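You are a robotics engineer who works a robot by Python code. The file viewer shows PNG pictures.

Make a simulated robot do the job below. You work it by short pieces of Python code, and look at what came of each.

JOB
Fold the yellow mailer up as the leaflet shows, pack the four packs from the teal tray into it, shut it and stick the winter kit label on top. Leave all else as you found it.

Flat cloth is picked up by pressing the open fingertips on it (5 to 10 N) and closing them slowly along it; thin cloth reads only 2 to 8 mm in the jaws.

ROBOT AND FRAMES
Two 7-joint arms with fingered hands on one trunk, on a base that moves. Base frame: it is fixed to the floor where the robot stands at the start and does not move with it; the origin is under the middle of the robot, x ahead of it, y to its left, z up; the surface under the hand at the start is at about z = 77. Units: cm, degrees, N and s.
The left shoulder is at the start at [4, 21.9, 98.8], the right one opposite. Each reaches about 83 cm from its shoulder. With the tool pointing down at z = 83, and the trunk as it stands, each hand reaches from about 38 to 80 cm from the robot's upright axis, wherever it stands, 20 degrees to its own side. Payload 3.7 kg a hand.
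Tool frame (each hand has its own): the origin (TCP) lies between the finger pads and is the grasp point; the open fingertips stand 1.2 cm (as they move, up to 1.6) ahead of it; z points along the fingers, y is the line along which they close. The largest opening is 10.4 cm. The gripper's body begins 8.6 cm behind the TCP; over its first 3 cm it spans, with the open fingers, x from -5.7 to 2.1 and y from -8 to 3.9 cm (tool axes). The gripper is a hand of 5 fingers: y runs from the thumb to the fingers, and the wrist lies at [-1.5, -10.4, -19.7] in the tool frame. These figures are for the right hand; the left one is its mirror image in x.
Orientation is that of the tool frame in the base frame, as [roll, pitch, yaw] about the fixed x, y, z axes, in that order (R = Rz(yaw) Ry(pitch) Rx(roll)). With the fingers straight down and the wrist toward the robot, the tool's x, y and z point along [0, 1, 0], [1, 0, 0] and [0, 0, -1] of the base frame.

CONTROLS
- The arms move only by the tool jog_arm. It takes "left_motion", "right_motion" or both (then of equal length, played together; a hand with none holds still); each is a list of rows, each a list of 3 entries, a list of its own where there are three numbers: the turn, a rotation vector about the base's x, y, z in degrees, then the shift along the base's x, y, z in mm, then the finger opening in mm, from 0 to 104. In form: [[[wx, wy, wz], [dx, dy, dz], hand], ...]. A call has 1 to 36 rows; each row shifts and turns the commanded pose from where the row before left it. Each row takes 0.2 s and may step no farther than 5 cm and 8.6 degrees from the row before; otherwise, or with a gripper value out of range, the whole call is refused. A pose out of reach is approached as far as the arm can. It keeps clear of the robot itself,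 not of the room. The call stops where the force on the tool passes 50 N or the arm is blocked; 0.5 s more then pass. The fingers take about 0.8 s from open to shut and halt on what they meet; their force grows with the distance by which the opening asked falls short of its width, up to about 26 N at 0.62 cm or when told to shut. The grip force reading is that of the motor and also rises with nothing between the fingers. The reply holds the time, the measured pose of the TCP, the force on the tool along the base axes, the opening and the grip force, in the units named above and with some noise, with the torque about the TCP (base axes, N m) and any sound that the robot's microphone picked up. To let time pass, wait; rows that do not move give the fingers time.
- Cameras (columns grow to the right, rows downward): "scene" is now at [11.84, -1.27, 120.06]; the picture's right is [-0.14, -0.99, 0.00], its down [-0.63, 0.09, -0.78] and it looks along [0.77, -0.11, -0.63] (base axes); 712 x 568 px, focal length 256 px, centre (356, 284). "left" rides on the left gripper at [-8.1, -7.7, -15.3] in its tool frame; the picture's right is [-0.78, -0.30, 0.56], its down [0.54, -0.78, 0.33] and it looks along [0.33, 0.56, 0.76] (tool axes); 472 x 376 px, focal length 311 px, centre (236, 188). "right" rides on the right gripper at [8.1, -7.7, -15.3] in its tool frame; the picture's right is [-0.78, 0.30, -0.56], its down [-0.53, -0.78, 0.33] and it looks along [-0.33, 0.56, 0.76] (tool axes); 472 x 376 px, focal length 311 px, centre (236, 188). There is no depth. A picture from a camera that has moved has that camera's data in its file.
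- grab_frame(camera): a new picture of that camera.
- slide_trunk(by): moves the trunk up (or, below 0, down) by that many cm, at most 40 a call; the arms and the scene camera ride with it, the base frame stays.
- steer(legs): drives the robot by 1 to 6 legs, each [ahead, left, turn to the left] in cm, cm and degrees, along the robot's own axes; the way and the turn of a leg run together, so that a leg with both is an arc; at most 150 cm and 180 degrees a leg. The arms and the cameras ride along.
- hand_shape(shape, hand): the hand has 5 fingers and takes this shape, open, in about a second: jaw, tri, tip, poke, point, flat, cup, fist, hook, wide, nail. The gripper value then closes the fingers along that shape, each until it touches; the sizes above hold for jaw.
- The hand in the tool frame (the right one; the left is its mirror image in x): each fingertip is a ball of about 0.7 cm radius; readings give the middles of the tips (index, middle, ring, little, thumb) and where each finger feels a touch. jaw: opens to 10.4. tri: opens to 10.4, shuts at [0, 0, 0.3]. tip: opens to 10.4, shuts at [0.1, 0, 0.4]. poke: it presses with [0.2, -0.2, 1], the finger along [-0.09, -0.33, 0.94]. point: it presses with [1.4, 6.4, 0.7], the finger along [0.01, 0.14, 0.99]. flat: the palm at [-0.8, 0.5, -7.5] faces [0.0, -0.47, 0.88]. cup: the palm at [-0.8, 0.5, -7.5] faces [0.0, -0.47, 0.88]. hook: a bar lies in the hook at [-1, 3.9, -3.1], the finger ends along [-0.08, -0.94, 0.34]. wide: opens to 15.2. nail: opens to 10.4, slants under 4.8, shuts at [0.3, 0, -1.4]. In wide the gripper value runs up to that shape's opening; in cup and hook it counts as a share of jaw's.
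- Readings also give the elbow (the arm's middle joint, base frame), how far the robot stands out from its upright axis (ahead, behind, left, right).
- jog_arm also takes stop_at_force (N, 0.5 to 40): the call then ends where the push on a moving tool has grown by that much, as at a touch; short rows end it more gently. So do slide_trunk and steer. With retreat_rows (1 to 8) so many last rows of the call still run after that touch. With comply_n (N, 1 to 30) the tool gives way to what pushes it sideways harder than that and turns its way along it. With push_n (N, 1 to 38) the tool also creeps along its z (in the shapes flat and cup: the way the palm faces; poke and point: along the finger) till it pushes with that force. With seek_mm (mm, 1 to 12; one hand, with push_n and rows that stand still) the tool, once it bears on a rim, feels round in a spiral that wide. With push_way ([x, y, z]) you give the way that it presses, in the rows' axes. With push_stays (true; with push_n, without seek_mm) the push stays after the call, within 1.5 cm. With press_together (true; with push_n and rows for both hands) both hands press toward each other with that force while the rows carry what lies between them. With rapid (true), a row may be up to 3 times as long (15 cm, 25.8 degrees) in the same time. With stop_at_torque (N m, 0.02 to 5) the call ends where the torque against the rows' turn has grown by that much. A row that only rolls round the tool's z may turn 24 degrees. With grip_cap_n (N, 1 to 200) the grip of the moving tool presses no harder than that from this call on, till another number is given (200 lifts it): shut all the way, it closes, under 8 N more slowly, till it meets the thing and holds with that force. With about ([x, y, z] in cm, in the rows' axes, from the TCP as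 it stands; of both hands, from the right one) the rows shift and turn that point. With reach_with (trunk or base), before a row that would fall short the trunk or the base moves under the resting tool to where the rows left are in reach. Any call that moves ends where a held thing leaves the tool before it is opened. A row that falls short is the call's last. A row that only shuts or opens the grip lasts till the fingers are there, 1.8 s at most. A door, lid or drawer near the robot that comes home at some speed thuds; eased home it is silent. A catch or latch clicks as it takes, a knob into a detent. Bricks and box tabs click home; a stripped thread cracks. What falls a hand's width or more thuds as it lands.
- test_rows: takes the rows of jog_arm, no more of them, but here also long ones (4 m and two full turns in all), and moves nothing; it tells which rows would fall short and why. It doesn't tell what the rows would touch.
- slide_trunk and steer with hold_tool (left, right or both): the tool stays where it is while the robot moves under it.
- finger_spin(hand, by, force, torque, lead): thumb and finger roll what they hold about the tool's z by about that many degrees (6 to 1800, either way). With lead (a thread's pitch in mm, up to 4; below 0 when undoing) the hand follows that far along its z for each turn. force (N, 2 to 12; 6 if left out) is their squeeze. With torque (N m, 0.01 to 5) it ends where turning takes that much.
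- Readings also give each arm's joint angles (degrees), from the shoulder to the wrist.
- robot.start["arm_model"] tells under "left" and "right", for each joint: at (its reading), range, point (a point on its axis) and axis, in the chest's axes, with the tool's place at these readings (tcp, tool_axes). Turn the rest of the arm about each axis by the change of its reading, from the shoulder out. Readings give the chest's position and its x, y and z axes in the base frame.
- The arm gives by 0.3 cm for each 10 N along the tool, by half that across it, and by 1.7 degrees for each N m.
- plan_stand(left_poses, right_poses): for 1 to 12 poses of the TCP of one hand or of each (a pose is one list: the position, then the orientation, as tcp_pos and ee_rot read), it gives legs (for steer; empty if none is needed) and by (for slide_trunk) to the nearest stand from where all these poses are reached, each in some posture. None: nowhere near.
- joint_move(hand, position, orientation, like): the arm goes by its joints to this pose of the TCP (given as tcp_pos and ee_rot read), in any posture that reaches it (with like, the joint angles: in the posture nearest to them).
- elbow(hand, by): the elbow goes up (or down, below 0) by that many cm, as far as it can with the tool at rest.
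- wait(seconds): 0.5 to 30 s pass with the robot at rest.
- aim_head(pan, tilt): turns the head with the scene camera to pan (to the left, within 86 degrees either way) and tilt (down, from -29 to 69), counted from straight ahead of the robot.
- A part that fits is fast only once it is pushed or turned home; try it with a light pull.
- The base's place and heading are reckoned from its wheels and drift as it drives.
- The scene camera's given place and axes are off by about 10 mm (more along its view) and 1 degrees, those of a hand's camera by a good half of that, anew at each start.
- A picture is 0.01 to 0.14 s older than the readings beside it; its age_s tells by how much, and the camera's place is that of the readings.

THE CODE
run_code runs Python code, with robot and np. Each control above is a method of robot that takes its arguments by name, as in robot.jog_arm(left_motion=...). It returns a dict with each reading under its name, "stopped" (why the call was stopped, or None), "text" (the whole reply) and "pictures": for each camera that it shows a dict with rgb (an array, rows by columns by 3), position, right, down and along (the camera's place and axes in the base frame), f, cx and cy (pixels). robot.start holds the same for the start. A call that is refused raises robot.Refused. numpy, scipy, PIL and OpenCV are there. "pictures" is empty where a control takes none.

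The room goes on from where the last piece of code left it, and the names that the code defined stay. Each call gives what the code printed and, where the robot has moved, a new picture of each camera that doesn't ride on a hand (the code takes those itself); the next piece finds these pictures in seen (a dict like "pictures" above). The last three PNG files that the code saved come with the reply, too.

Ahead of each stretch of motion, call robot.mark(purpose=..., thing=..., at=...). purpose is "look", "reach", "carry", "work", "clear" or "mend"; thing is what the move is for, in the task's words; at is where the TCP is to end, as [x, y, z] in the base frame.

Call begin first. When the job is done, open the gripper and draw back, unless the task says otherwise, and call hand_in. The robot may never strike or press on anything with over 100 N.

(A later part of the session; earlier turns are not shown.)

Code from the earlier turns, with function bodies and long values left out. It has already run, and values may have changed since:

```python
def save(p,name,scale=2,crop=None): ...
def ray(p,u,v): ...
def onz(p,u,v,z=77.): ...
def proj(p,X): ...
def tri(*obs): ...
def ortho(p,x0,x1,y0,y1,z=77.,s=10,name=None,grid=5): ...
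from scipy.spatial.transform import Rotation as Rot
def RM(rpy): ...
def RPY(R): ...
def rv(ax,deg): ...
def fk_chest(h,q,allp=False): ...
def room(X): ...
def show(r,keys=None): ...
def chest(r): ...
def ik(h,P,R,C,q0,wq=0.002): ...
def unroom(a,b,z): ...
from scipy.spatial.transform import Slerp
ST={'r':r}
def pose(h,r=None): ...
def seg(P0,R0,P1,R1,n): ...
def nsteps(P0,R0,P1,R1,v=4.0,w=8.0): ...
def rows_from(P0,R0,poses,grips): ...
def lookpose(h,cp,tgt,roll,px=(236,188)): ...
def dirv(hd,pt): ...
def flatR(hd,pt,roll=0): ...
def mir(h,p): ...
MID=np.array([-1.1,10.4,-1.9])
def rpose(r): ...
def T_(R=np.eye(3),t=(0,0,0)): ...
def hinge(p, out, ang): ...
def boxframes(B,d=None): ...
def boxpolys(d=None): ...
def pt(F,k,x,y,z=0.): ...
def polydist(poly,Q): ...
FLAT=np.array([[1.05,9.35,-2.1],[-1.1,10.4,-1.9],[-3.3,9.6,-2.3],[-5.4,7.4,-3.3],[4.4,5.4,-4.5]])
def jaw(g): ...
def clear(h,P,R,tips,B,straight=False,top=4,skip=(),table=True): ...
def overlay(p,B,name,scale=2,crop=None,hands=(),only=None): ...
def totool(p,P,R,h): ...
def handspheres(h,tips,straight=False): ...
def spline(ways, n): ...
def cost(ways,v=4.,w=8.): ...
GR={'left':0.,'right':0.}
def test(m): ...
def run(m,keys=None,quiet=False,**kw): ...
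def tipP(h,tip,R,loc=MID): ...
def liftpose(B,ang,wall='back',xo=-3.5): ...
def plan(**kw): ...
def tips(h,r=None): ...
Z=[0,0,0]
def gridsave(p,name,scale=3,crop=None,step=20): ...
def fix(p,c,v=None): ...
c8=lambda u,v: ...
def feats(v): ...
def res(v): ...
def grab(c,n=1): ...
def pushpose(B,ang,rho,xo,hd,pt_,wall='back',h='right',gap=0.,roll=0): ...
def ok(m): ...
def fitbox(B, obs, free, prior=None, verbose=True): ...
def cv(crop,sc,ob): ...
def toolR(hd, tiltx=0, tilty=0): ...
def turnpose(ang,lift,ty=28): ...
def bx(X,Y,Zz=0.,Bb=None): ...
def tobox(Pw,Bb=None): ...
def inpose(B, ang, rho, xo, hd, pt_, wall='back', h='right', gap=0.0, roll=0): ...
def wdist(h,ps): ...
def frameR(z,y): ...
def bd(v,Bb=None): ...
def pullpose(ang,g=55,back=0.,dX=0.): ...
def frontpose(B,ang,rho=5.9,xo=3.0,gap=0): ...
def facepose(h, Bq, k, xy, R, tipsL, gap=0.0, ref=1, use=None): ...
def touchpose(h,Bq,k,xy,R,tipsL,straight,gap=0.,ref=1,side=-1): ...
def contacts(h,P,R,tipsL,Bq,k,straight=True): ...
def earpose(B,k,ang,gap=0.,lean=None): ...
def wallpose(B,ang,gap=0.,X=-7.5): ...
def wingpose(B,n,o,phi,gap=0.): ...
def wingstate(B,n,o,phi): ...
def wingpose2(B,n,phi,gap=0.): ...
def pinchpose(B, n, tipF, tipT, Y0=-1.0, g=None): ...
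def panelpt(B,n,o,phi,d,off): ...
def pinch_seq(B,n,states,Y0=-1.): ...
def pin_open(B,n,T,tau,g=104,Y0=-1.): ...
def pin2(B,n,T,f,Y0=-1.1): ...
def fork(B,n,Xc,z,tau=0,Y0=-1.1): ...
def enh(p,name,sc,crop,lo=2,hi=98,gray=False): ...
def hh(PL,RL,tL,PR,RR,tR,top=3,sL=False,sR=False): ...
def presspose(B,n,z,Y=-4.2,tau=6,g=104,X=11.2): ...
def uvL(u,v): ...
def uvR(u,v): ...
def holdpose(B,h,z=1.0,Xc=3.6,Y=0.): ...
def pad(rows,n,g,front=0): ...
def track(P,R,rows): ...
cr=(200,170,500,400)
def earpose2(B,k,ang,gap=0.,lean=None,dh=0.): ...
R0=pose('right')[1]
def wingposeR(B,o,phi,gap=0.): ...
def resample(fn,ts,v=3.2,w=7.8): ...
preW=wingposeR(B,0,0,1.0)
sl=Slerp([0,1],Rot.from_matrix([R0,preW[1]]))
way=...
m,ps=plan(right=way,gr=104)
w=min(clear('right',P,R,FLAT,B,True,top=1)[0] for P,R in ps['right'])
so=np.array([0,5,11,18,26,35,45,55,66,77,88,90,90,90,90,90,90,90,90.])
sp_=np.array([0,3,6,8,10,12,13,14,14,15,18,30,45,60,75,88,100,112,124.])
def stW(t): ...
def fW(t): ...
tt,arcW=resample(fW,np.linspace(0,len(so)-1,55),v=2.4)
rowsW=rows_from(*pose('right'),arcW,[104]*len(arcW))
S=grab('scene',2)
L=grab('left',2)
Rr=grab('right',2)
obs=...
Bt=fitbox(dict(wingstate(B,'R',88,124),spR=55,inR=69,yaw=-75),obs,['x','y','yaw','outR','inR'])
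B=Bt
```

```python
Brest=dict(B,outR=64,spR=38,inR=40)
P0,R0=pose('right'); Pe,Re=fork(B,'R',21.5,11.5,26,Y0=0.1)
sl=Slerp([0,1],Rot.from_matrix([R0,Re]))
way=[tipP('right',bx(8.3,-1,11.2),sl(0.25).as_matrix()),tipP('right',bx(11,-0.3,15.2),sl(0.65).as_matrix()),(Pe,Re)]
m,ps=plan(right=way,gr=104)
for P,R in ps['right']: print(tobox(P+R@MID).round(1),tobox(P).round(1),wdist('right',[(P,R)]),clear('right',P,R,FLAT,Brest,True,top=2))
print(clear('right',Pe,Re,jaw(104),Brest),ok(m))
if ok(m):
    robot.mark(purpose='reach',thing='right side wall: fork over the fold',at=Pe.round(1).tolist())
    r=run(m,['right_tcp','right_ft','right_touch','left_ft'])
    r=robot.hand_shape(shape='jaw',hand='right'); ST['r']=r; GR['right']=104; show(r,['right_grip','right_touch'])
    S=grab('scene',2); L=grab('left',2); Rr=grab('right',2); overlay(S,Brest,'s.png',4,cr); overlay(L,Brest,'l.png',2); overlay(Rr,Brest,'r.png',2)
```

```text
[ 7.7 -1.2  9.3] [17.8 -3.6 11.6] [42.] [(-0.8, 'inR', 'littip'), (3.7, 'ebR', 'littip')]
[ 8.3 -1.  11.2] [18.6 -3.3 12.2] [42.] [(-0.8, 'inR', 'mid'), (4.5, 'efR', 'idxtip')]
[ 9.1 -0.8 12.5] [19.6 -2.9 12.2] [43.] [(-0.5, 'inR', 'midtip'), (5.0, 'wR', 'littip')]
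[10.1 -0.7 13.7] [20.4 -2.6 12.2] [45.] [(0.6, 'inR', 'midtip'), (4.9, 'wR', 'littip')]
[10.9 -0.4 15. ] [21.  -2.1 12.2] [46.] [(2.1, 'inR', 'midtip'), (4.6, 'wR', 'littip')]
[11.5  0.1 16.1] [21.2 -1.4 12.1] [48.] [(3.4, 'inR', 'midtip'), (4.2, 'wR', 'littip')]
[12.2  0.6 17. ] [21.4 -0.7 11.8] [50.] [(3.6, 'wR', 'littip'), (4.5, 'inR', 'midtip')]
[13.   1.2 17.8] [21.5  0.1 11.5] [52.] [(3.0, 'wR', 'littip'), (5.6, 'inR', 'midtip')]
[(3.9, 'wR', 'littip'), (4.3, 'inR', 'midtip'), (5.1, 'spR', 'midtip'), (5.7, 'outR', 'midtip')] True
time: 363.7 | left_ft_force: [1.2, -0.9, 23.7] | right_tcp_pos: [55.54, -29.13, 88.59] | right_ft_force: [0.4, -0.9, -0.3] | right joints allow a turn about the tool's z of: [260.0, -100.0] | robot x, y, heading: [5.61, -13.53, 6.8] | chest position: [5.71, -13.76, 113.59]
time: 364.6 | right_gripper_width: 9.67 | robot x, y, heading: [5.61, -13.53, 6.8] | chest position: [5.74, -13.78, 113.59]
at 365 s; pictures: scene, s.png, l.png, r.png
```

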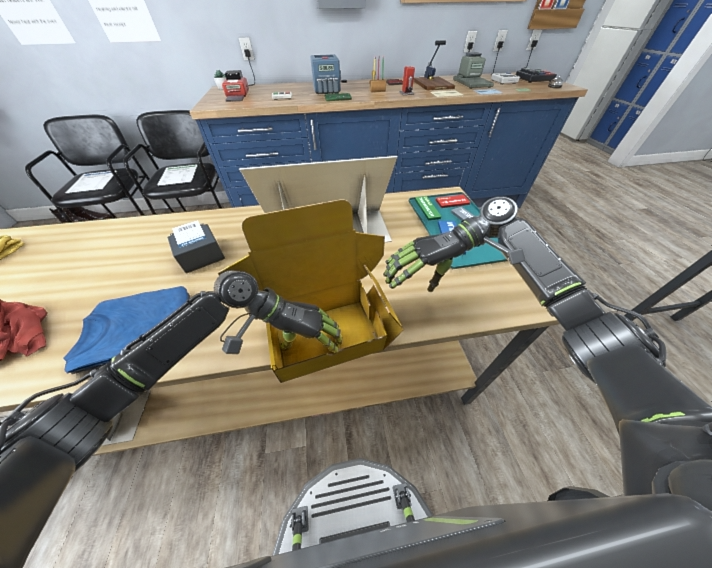

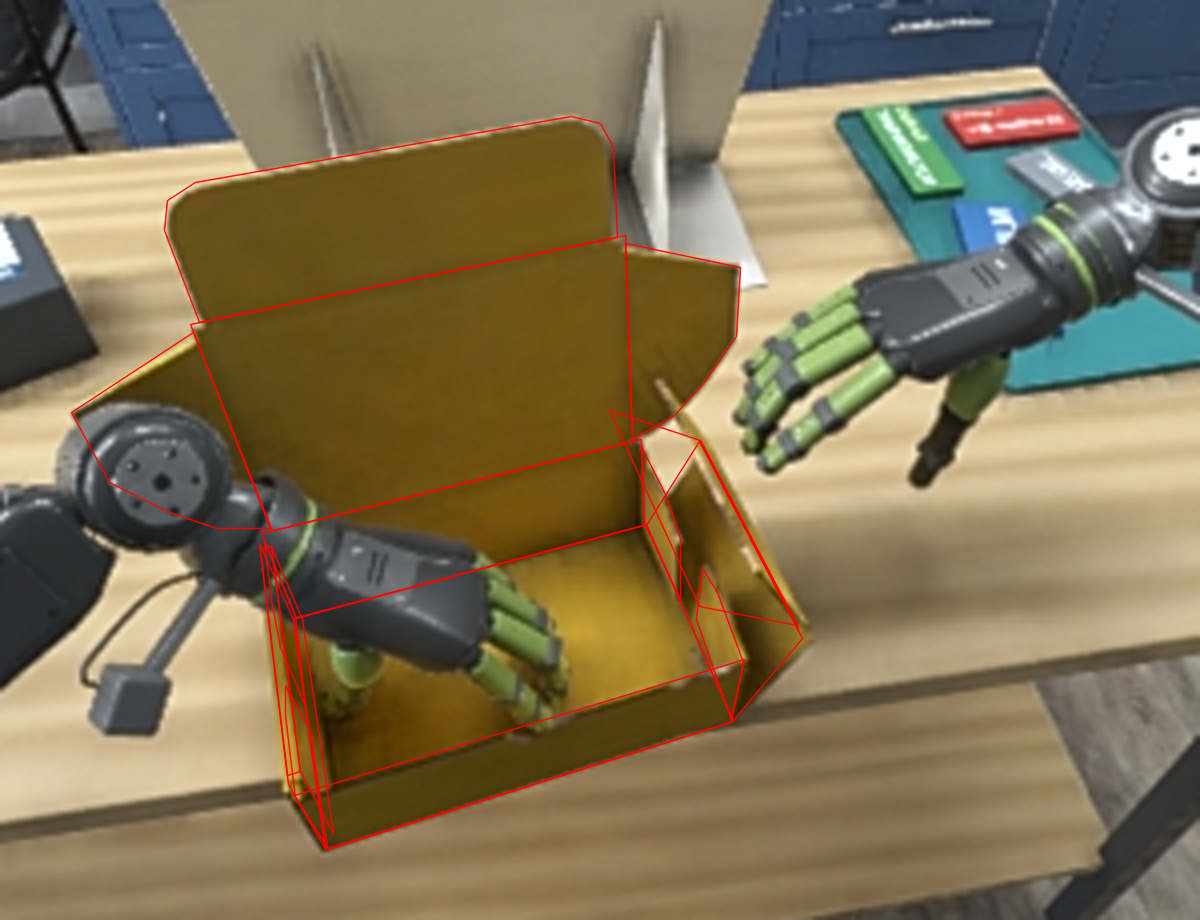

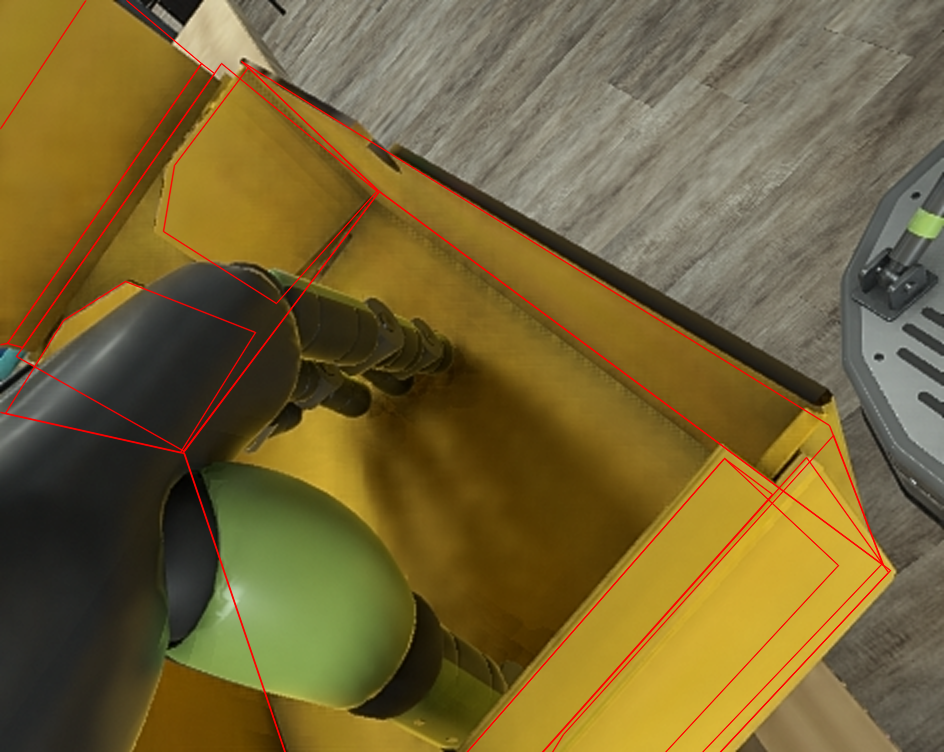

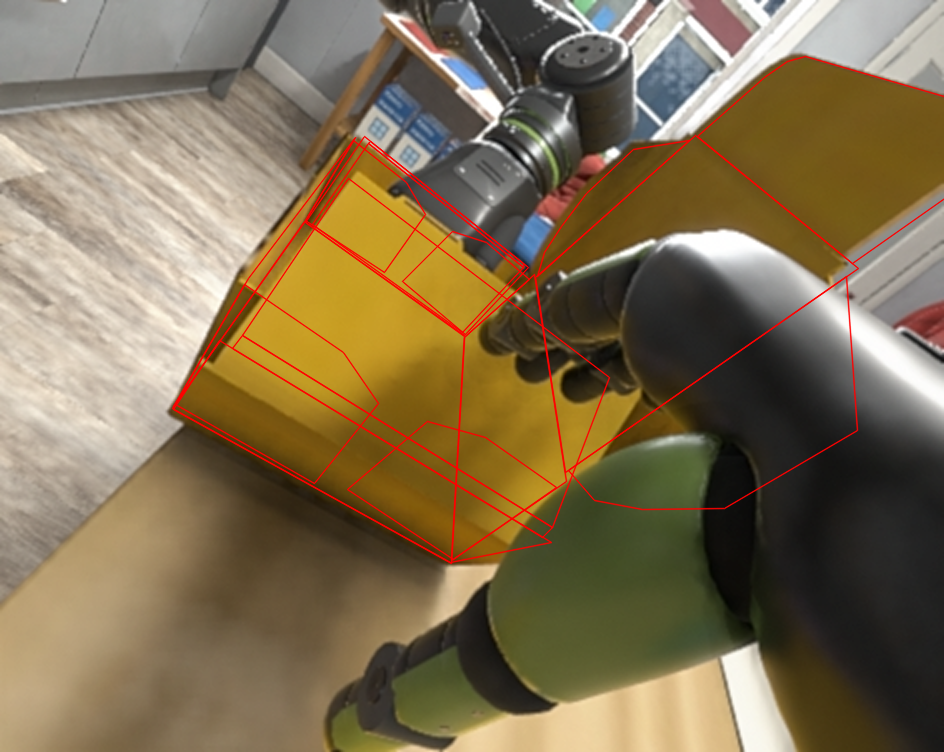

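```python
obs=[(S,cv(cr,4,{('inR',-7.25,7.6):(658,381),('outR',7.75,8.05):(812,638)})),(Rr,cv((0,0),2,{('inR',7.25,7.6):(358,171),('outR',7.75,8.05):(205,363)}))]
Brest=fitbox(dict(Brest,spR=33),obs,['outR','inR'])
path=[((22.5,8.3),33),((21.6,7.4),40),((20.6,6.8),46),((19.4,6.6),50),((17.6,6.6),51),((15.9,6.6),51),((14.3,6.6),49),((13.2,6.7),44),((12.65,6.7),37),((12.55,6.6),30),((12.5,6.35),23),((12.5,5.9),15),((12.5,5.2),8),((12.5,4.2),3),((12.5,3.0),0)]
seq=[pin_open(B,'R',T,tau,g=20,Y0=0.2)+(g,) for (T,tau),g in zip(path,[65,35]+[20]*20)]
rows=rows_from(*pose('right'),[s[:2] for s in seq],[s[2] for s in seq])
print([(round(np.linalg.norm(x[0]),1),round(np.linalg.norm(x[1]))) for x in rows])
for (P,R,g),gg in zip(seq[:6],[90,65,40,20,20,20]): print(clear('right',P,R,jaw(gg),Brest,top=2),wdist('right',[(P,R)]))
print(clear('right',*seq[-1][:2],jaw(20),wingstate(B,'R',90,163),top=5),hh(*pose('left'),jaw(104),*seq[-1][:2],jaw(20),1), ok({'right_motion':rows}))
```

```text
{'outR': 57.63, 'inR': 29.85} res [0.1 0.  0.4 0.  0.7 0.1 0.1 0.6]
[(np.float64(7.2), 19), (np.float64(7.0), 11), (np.float64(6.0), 10), (np.float64(4.0), 11), (np.float64(1.0), 18), (np.float64(0.0), 17), (np.float64(2.0), 17), (np.float64(5.0), 12), (np.float64(7.0), 7), (np.float64(7.0), 4), (np.float64(7.0), 5), (np.float64(8.0), 7), (np.float64(7.0), 9), (np.float64(5.0), 12), (np.float64(3.0), 13)]
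[(1.8, 'inR', 'midtip'), (3.7, 'wR', 'littip')] [54.]
[(1.8, 'inR', 'midtip'), (2.9, 'spR', 'midtip')] [55.]
[(1.5, 'inR', 'midtip'), (2.0, 'spR', 'midtip')] [56.]
[(0.8, 'inR', 'midtip'), (1.2, 'spR', 'midtip')] [56.]
[(-0.7, 'inR', 'midtip'), (0.6, 'outR', 'thtip')] [56.]
[(-0.7, 'inR', 'ring'), (-0.6, 'outR', 'thtip')] [55.]
[(-0.2, 'outR', 'thtip'), (-0.1, 'inR', 'midtip'), (-0.0, 'spR', 'th'), (0.3, 'ebR', 'thtip'), (0.3, 'efR', 'th')] [(2.3, 'lit', 'mid')] True
at 365 s; pictures: scene
```

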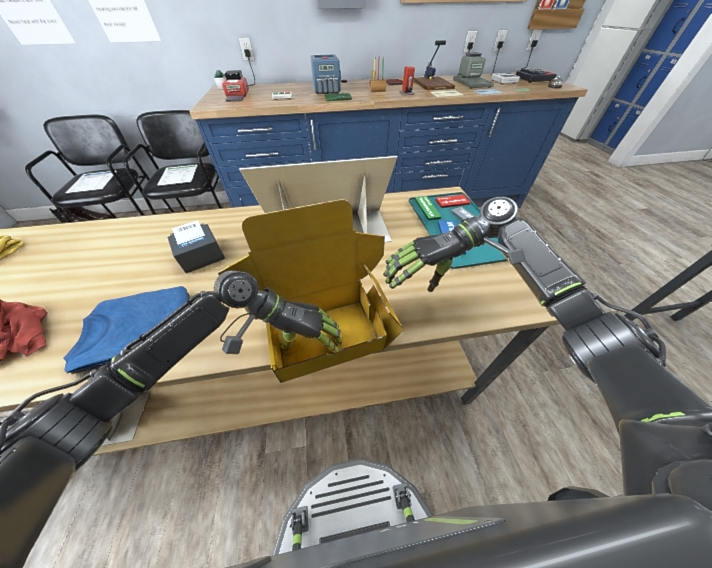

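```python
rows=[[w,d,20] for w,d,g in rows]
robot.mark(purpose='work',thing='right side wall: roll the inner panel down',at=seq[-1][0].round(1).tolist())
r=run({'right_motion':rows[:10]},['right_tcp','right_ft','right_touch','right_grip','right_finger','left_ft'])
print(tobox(tips('right')).round(1))
Bt=dict(B,outR=90,spR=50,inR=50)
S=grab('scene',2); L=grab('left',2); Rr=grab('right',2); overlay(S,Bt,'s.png',4,cr); overlay(L,Bt,'l.png',2); overlay(Rr,Bt,'r.png',2)
```

```text
time: 367.3 | left_ft_force: [2.9, -1.1, 20.2] | right_tcp_pos: [53.08, -19.01, 86.29] | right_ft_force: [1.7, -5.8, 25.2] | right_gripper_width: 2.05 | right_finger_force: 0.0 | right_touch: [-, -, -, -, [0.51, -0.92, 0.92]] | right joints allow a turn about the tool's z of: [220.0, -110.0] | robot x, y, heading: [5.61, -13.54, 6.8] | chest position: [5.72, -13.79, 113.48]
[[ 9.5 -0.4  9.5]
 [ 9.5  1.4  9.6]
 [ 9.8  3.   9.9]
 [10.2  4.5 11.1]
 [11.8  0.2  8.7]]
at 367 s; pictures: scene, s.png, l.png, r.png
```

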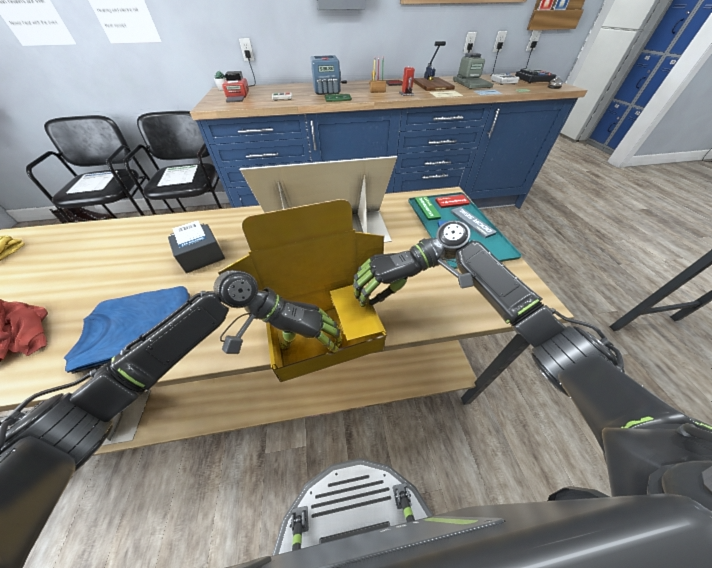

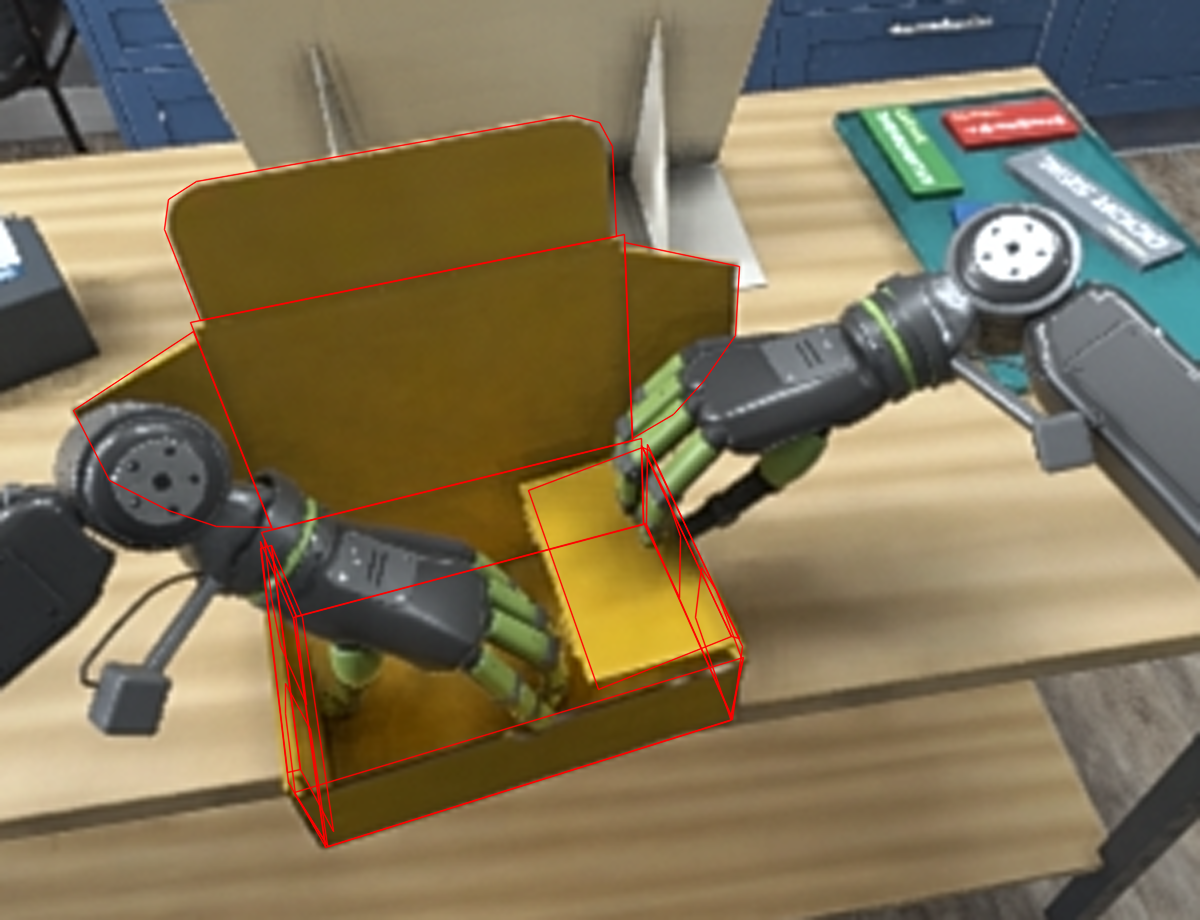

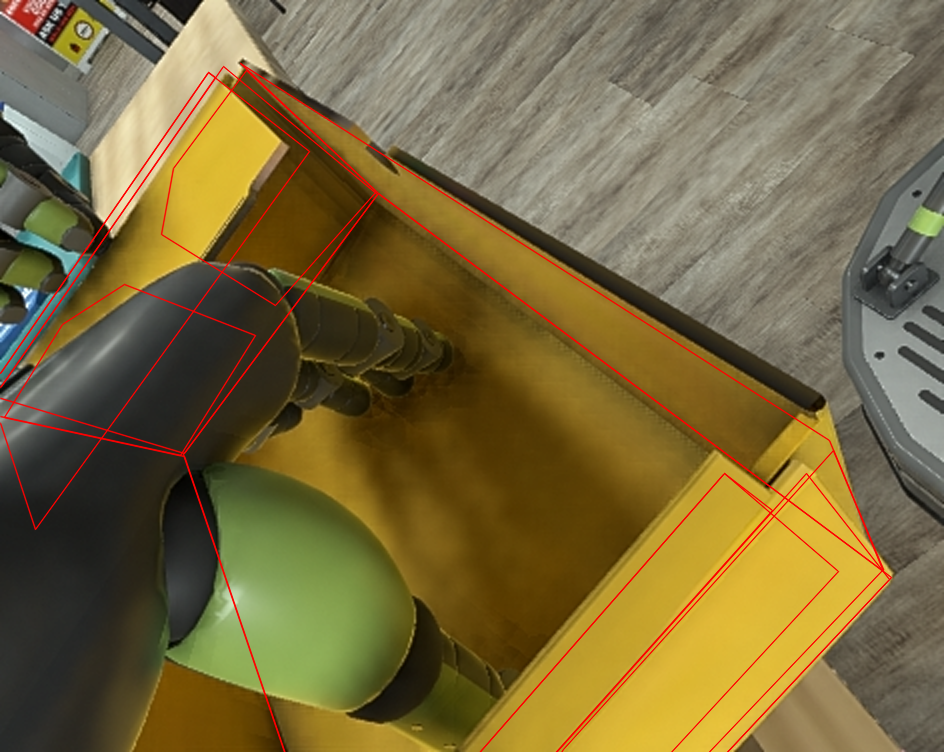

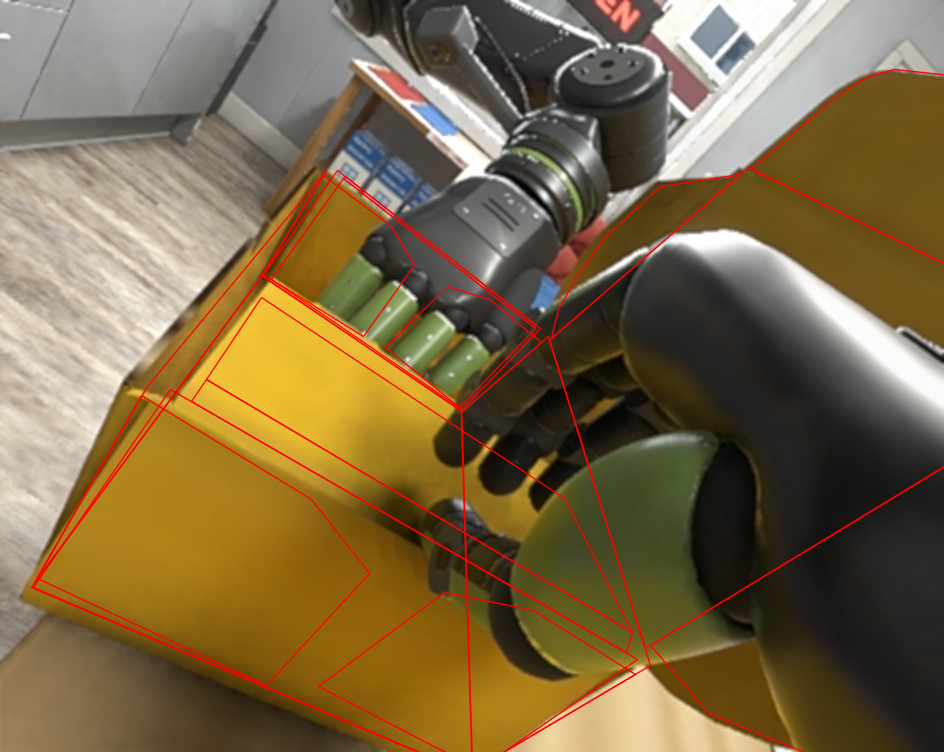

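```python
path=[((12.4,8.3),30),((12.6,9.6),30),((14.6,9.7),33),((16.8,9.0),38),((17.9,7.2),44),((17.3,5.2),48),((15.6,5.2),48),((14.1,5.6),46),((13.1,6.0),42),((12.6,6.2),36),((12.5,6.2),29)]
seq2=[pin_open(B,'R',T,tau,g=20,Y0=0.2) for T,tau in path]
rows=rows_from(*seq[9][:2],seq2,[20]*len(seq2))
if ok({'right_motion':rows}):
    robot.mark(purpose='mend',thing='right side wall: thumb onto the outer face',at=seq2[-1][0].round(1).tolist())
    r=run({'right_motion':rows},['right_tcp','right_ft','right_touch','right_grip','right_finger','left_ft'])
    print(tobox(tips('right')).round(1))
    Bt=dict(B,outR=90,spR=70,inR=45)
    S=grab('scene',2); L=grab('left',2); Rr=grab('right',2); overlay(S,Bt,'s.png',4,cr); overlay(L,Bt,'l.png',2); overlay(Rr,Bt,'r.png',2)
```

```text
time: 370.0 | left_ft_force: [1.7, 1.0, 21.0] | right_tcp_pos: [52.97, -19.04, 85.18] | right_ft_force: [1.4, -5.8, 11.5] | right_gripper_width: 1.93 | right_finger_force: 0.1 | right_touch: [-, [-1.06, 1.24, 0.97], -, -, [0.01, -1.55, 0.72]] | right joints allow a turn about the tool's z of: [220.0, -110.0] | robot x, y, heading: [5.61, -13.54, 6.8] | chest position: [5.79, -13.98, 113.62]
[[ 9.5 -0.5  8.4]
 [ 9.7  1.2  8.4]
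 [ 9.8  2.9  8.8]
 [10.1  4.4 10. ]
 [12.8  0.1  6.5]]
at 370 s; pictures: scene, s.png, l.png, r.png
```

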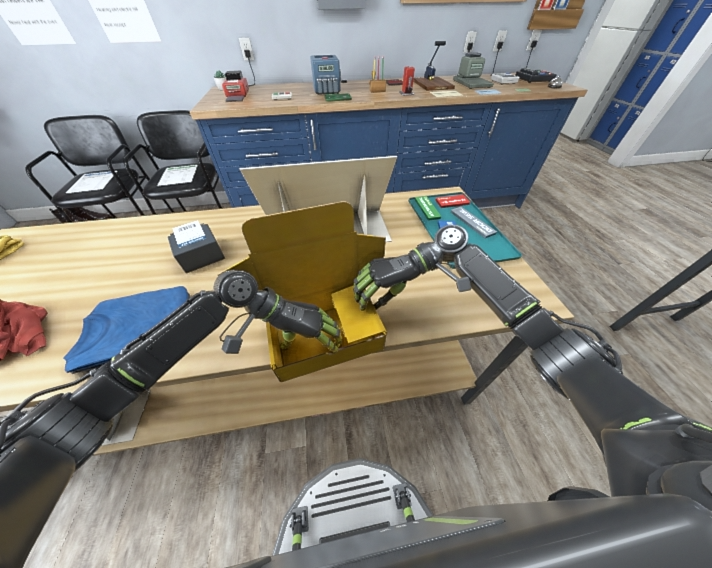

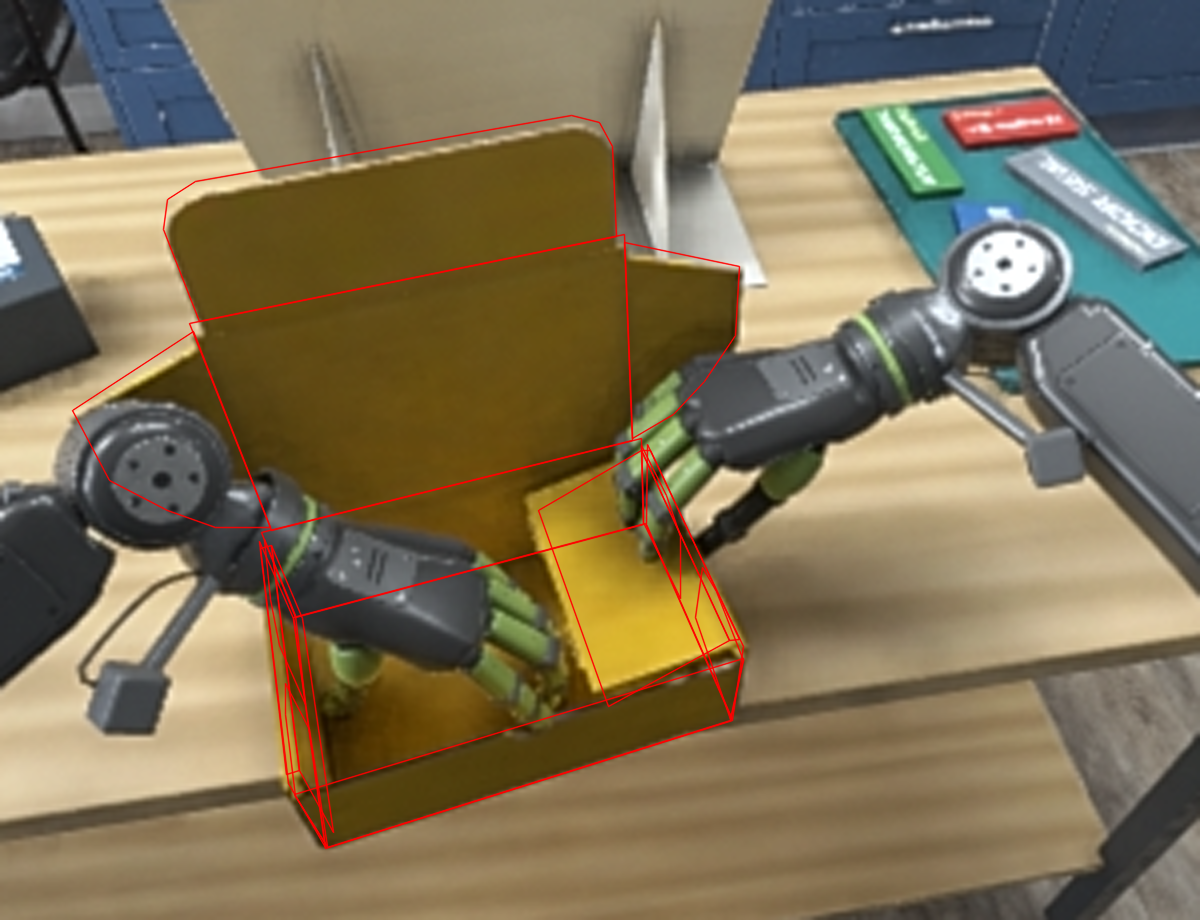

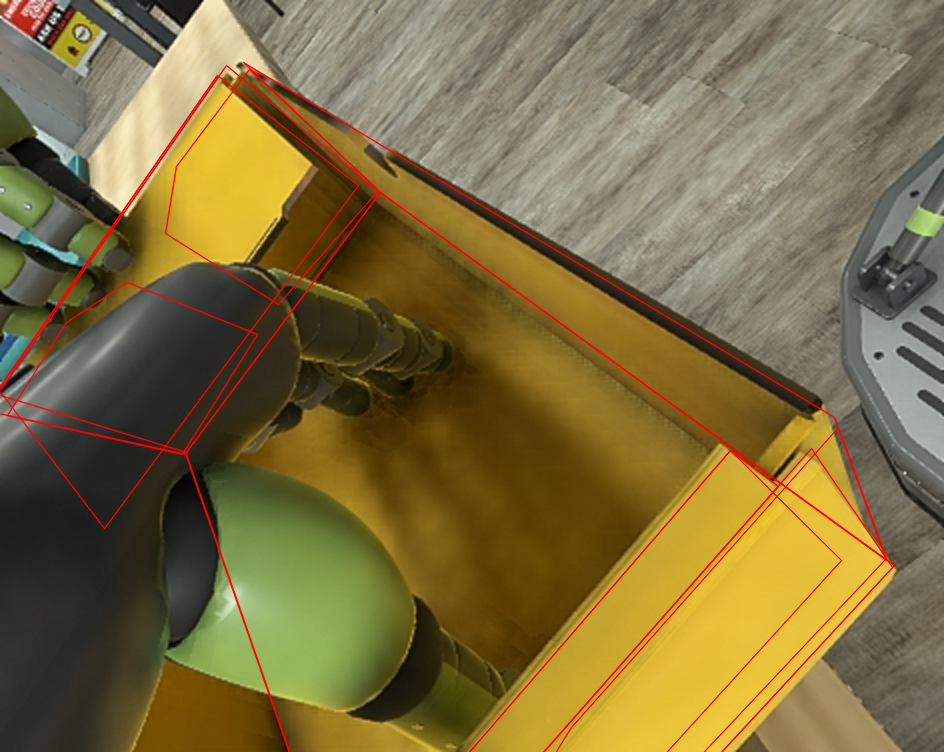

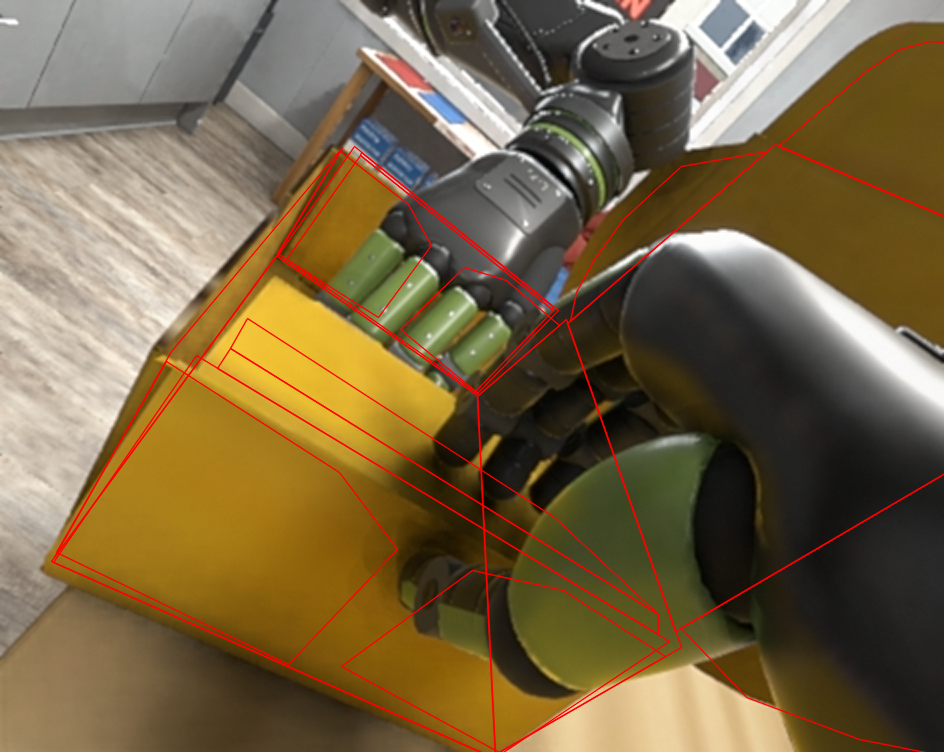

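```python
path=[((12.5,6.05),22),((12.5,5.7),15),((12.5,5.1),8),((12.5,4.2),3),((12.55,3.3),0),((12.6,2.7),0)]
seq3=[pin_open(B,'R',T,tau,g=20,Y0=0.2) for T,tau in path]
rows=rows_from(*seq2[-1],seq3,[20]*len(seq3))
if ok({'right_motion':rows}):
    robot.mark(purpose='work',thing='right side wall: roll the inner panel down',at=seq3[-1][0].round(1).tolist())
    r=run({'right_motion':rows},['right_tcp','right_ft','right_touch','right_grip','right_finger','left_ft'])
    print(tobox(tips('right')).round(1))
    tp=tobox(tips('right'))
    if not r['stopped'] and tp[4,0]>12.2 and tp[1,2]<4.2:
        d=bd([2.8,0,0]).tolist()
        r=run({'right_motion':[[Z,d,0],[Z,d,0],[Z,d,0],[Z,Z,0],[Z,Z,0],[Z,Z,0]]},['right_tcp','right_mean','right_touch','right_grip','right_finger','left_ft'],grip_cap_n=9)
        print(tobox(tips('right')).round(2))
    Bt=dict(B,outR=90,spR=80,inR=100)
    S=grab('scene',2); L=grab('left',3); Rr=grab('right',3); overlay(S,Bt,'s.png',4,cr); overlay(L,Bt,'l.png',2); overlay(Rr,Bt,'r.png',2)
```

```text
STOPPED: stopped in row 5 (right hand): the force on the tool passed its limit at 53 N (the readings are from after the stop); the commanded pose is now the measured one | time: 371.5 | left_ft_force: [0.4, 1.4, 6.8] | right_tcp_pos: [53.49, -18.41, 85.0] | right_ft_force: [1.7, -3.2, -0.6] | right_gripper_width: 1.93 | right_finger_force: 0.1 | right_touch: [[0.64, 1.44, 0.97], [-1.46, 2.12, 1.44], -, -, [-0.14, -0.87, 0.25]] | right joints allow a turn about the tool's z of: [130.0, -130.0] | robot x, y, heading: [5.63, -13.52, 6.9] | chest position: [5.99, -13.84, 113.56] | stops so far: 1, the hardest at 53 N | stopped in row 5 (right hand): the force on the tool passed its limit at 53 N (the readings are from after the stop); the commanded pose is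 now the measured one
[[ 8.8  0.2  7.6]
 [ 8.3  1.9  7.5]
 [ 9.1  3.5  8.1]
 [ 9.   5.1  9.3]
 [12.2  1.   7.4]]
at 372 s; hardest force stop 53 N; pictures: scene, s.png, l.png, r.png
```

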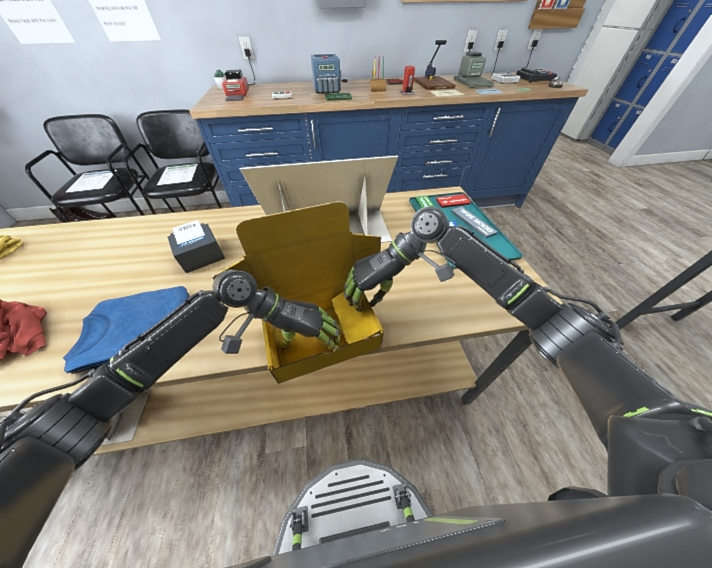

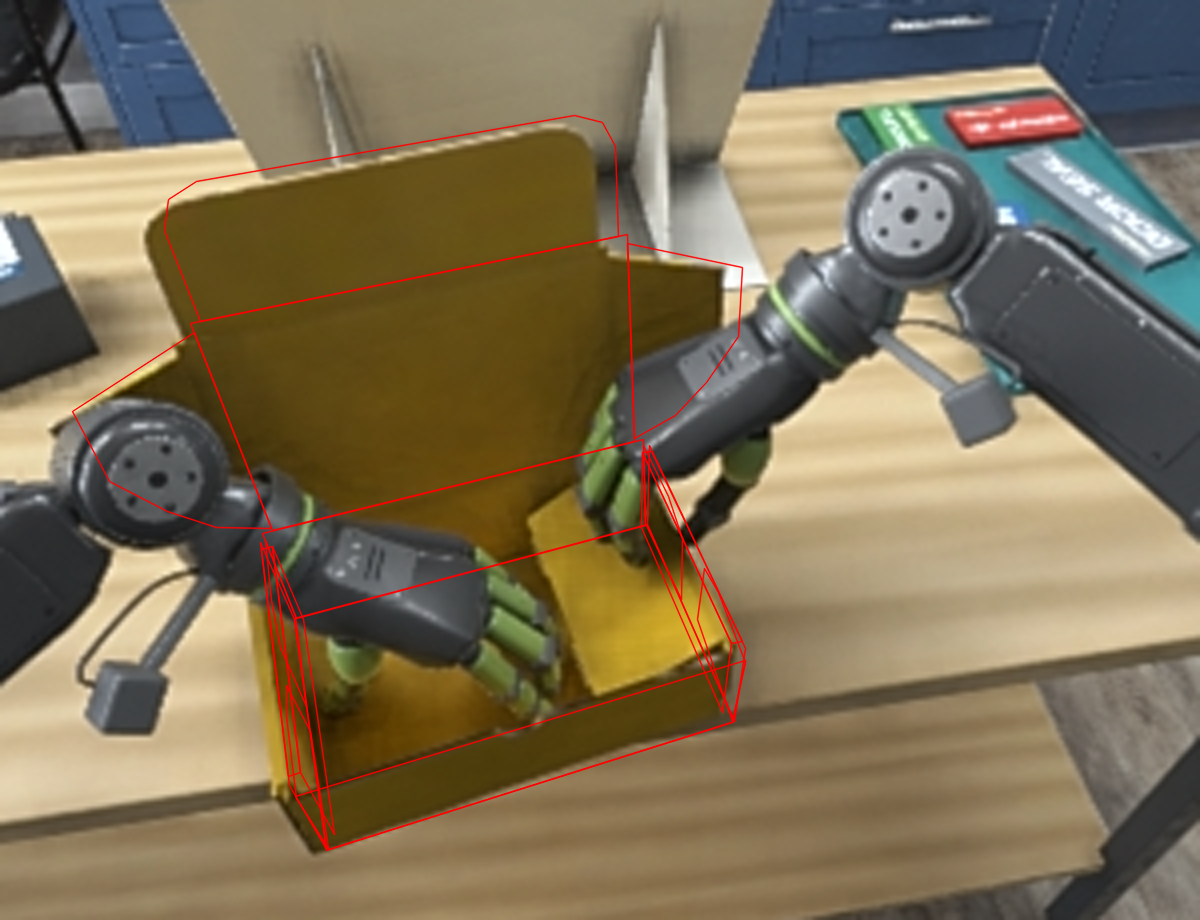

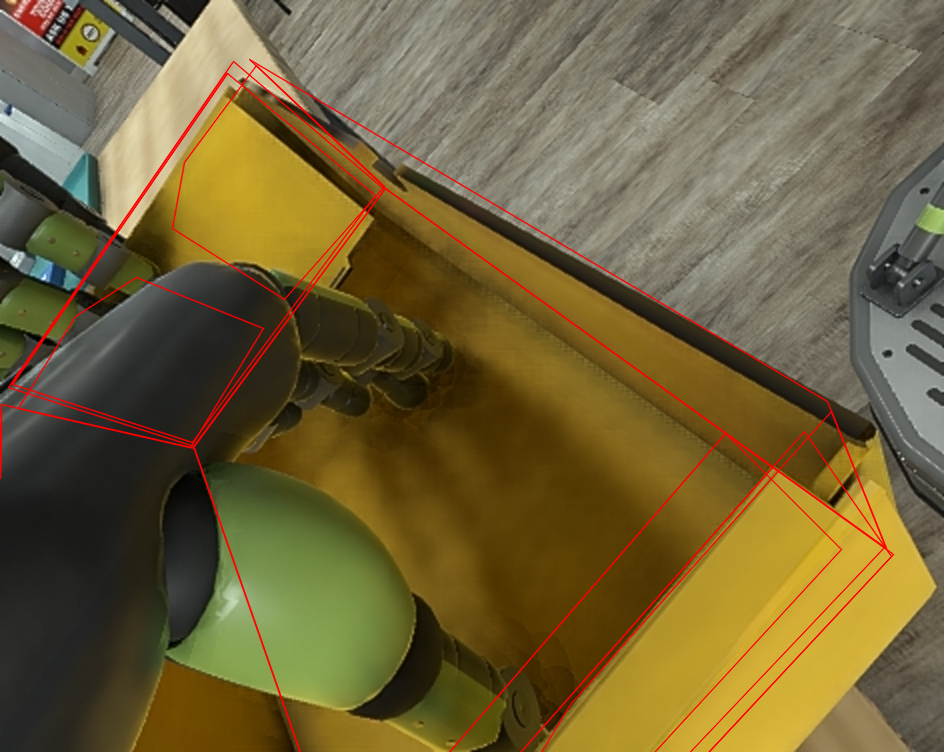

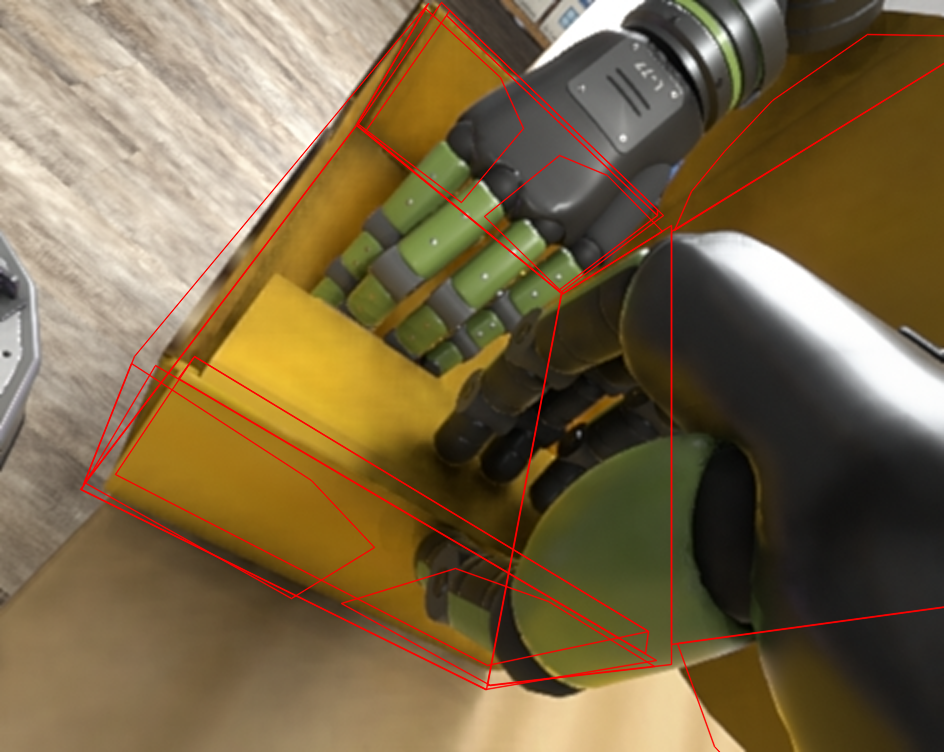

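```python
robot.mark(purpose='mend',thing='right side wall: open it to see what blocks the panel',at=pin_open(B,'R',(18.2,6.3),47,g=20,Y0=0.8)[0].round(1).tolist())
S0,L0,R0c=S,L,Rr
r=run({'left_motion':[[Z,Z,104]]*5},['left_tcp','left_mean','left_touch','right_ft'],push_n=20,push_way=[0,0,-1],push_stays=True)
path=[((12.3,7.5),9),((12.5,7.5),17),((13.0,7.4),25),((14.0,7.2),33),((15.6,6.8),41),((18.2,6.3),47)]
seq4=[pin_open(B,'R',T,tau,g=20,Y0=0.8) for T,tau in path]
rows=rows_from(*pose('right'),seq4,[20]*len(seq4)); print([(round(np.linalg.norm(x[0]),1),round(np.linalg.norm(x[1]))) for x in rows])
if ok({'right_motion':rows}):
    r=run({'right_motion':rows},['right_tcp','right_ft','right_touch','right_grip','right_finger','left_ft'])
    print(tobox(tips('right')).round(1))
    Bt=dict(B,outR=60,spR=50,inR=40)
    S=grab('scene',4); L=grab('left',3); Rr=grab('right',3); gridsave(S,'s.png',9,(300,255,430,365)); overlay(L,Bt,'l.png',2); overlay(Rr,Bt,'r.png',2)
```

```text
time: 373.2 | left_tcp_pos: [47.17, -5.06, 78.05] | left_mean force: [-1.54, 2.23, 17.01] | left_touch: [-, [0.78, 6.27, 1.06], -, -, [0.1, -6.72, 0.21]] | right_ft_force: [1.4, -1.5, 1.0] | left joints allow a turn about the tool's z of: [140.0, -150.0] | robot x, y, heading: [5.61, -13.53, 6.8] | chest position: [5.73, -13.72, 113.65] | stops so far: 1, the hardest at 53 N
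[(np.float64(1.3), 3), (np.float64(8.0), 4), (np.float64(8.0), 6), (np.float64(8.0), 12), (np.float64(8.0), 18), (np.float64(6.0), 28)]
time: 374.9 | left_ft_force: [-2.1, 1.7, 20.1] | right_tcp_pos: [55.14, -24.5, 85.29] | right_ft_force: [0.5, -0.1, -1.1] | right_gripper_width: 2.23 | right_finger_force: 0.1 | right joints allow a turn about the tool's z of: [260.0, -70.0] | robot x, y, heading: [5.61, -13.53, 6.9] | chest position: [5.76, -13.76, 113.65] | stops so far: 1, the hardest at 53 N
[[15.5  0.2  9. ]
 [15.6  1.9  9.1]
 [15.9  3.5  9.3]
 [16.6  5.1 10.3]
 [18.1  0.8  6.6]]
at 375 s; pictures: scene, s.png, l.png, r.png
```

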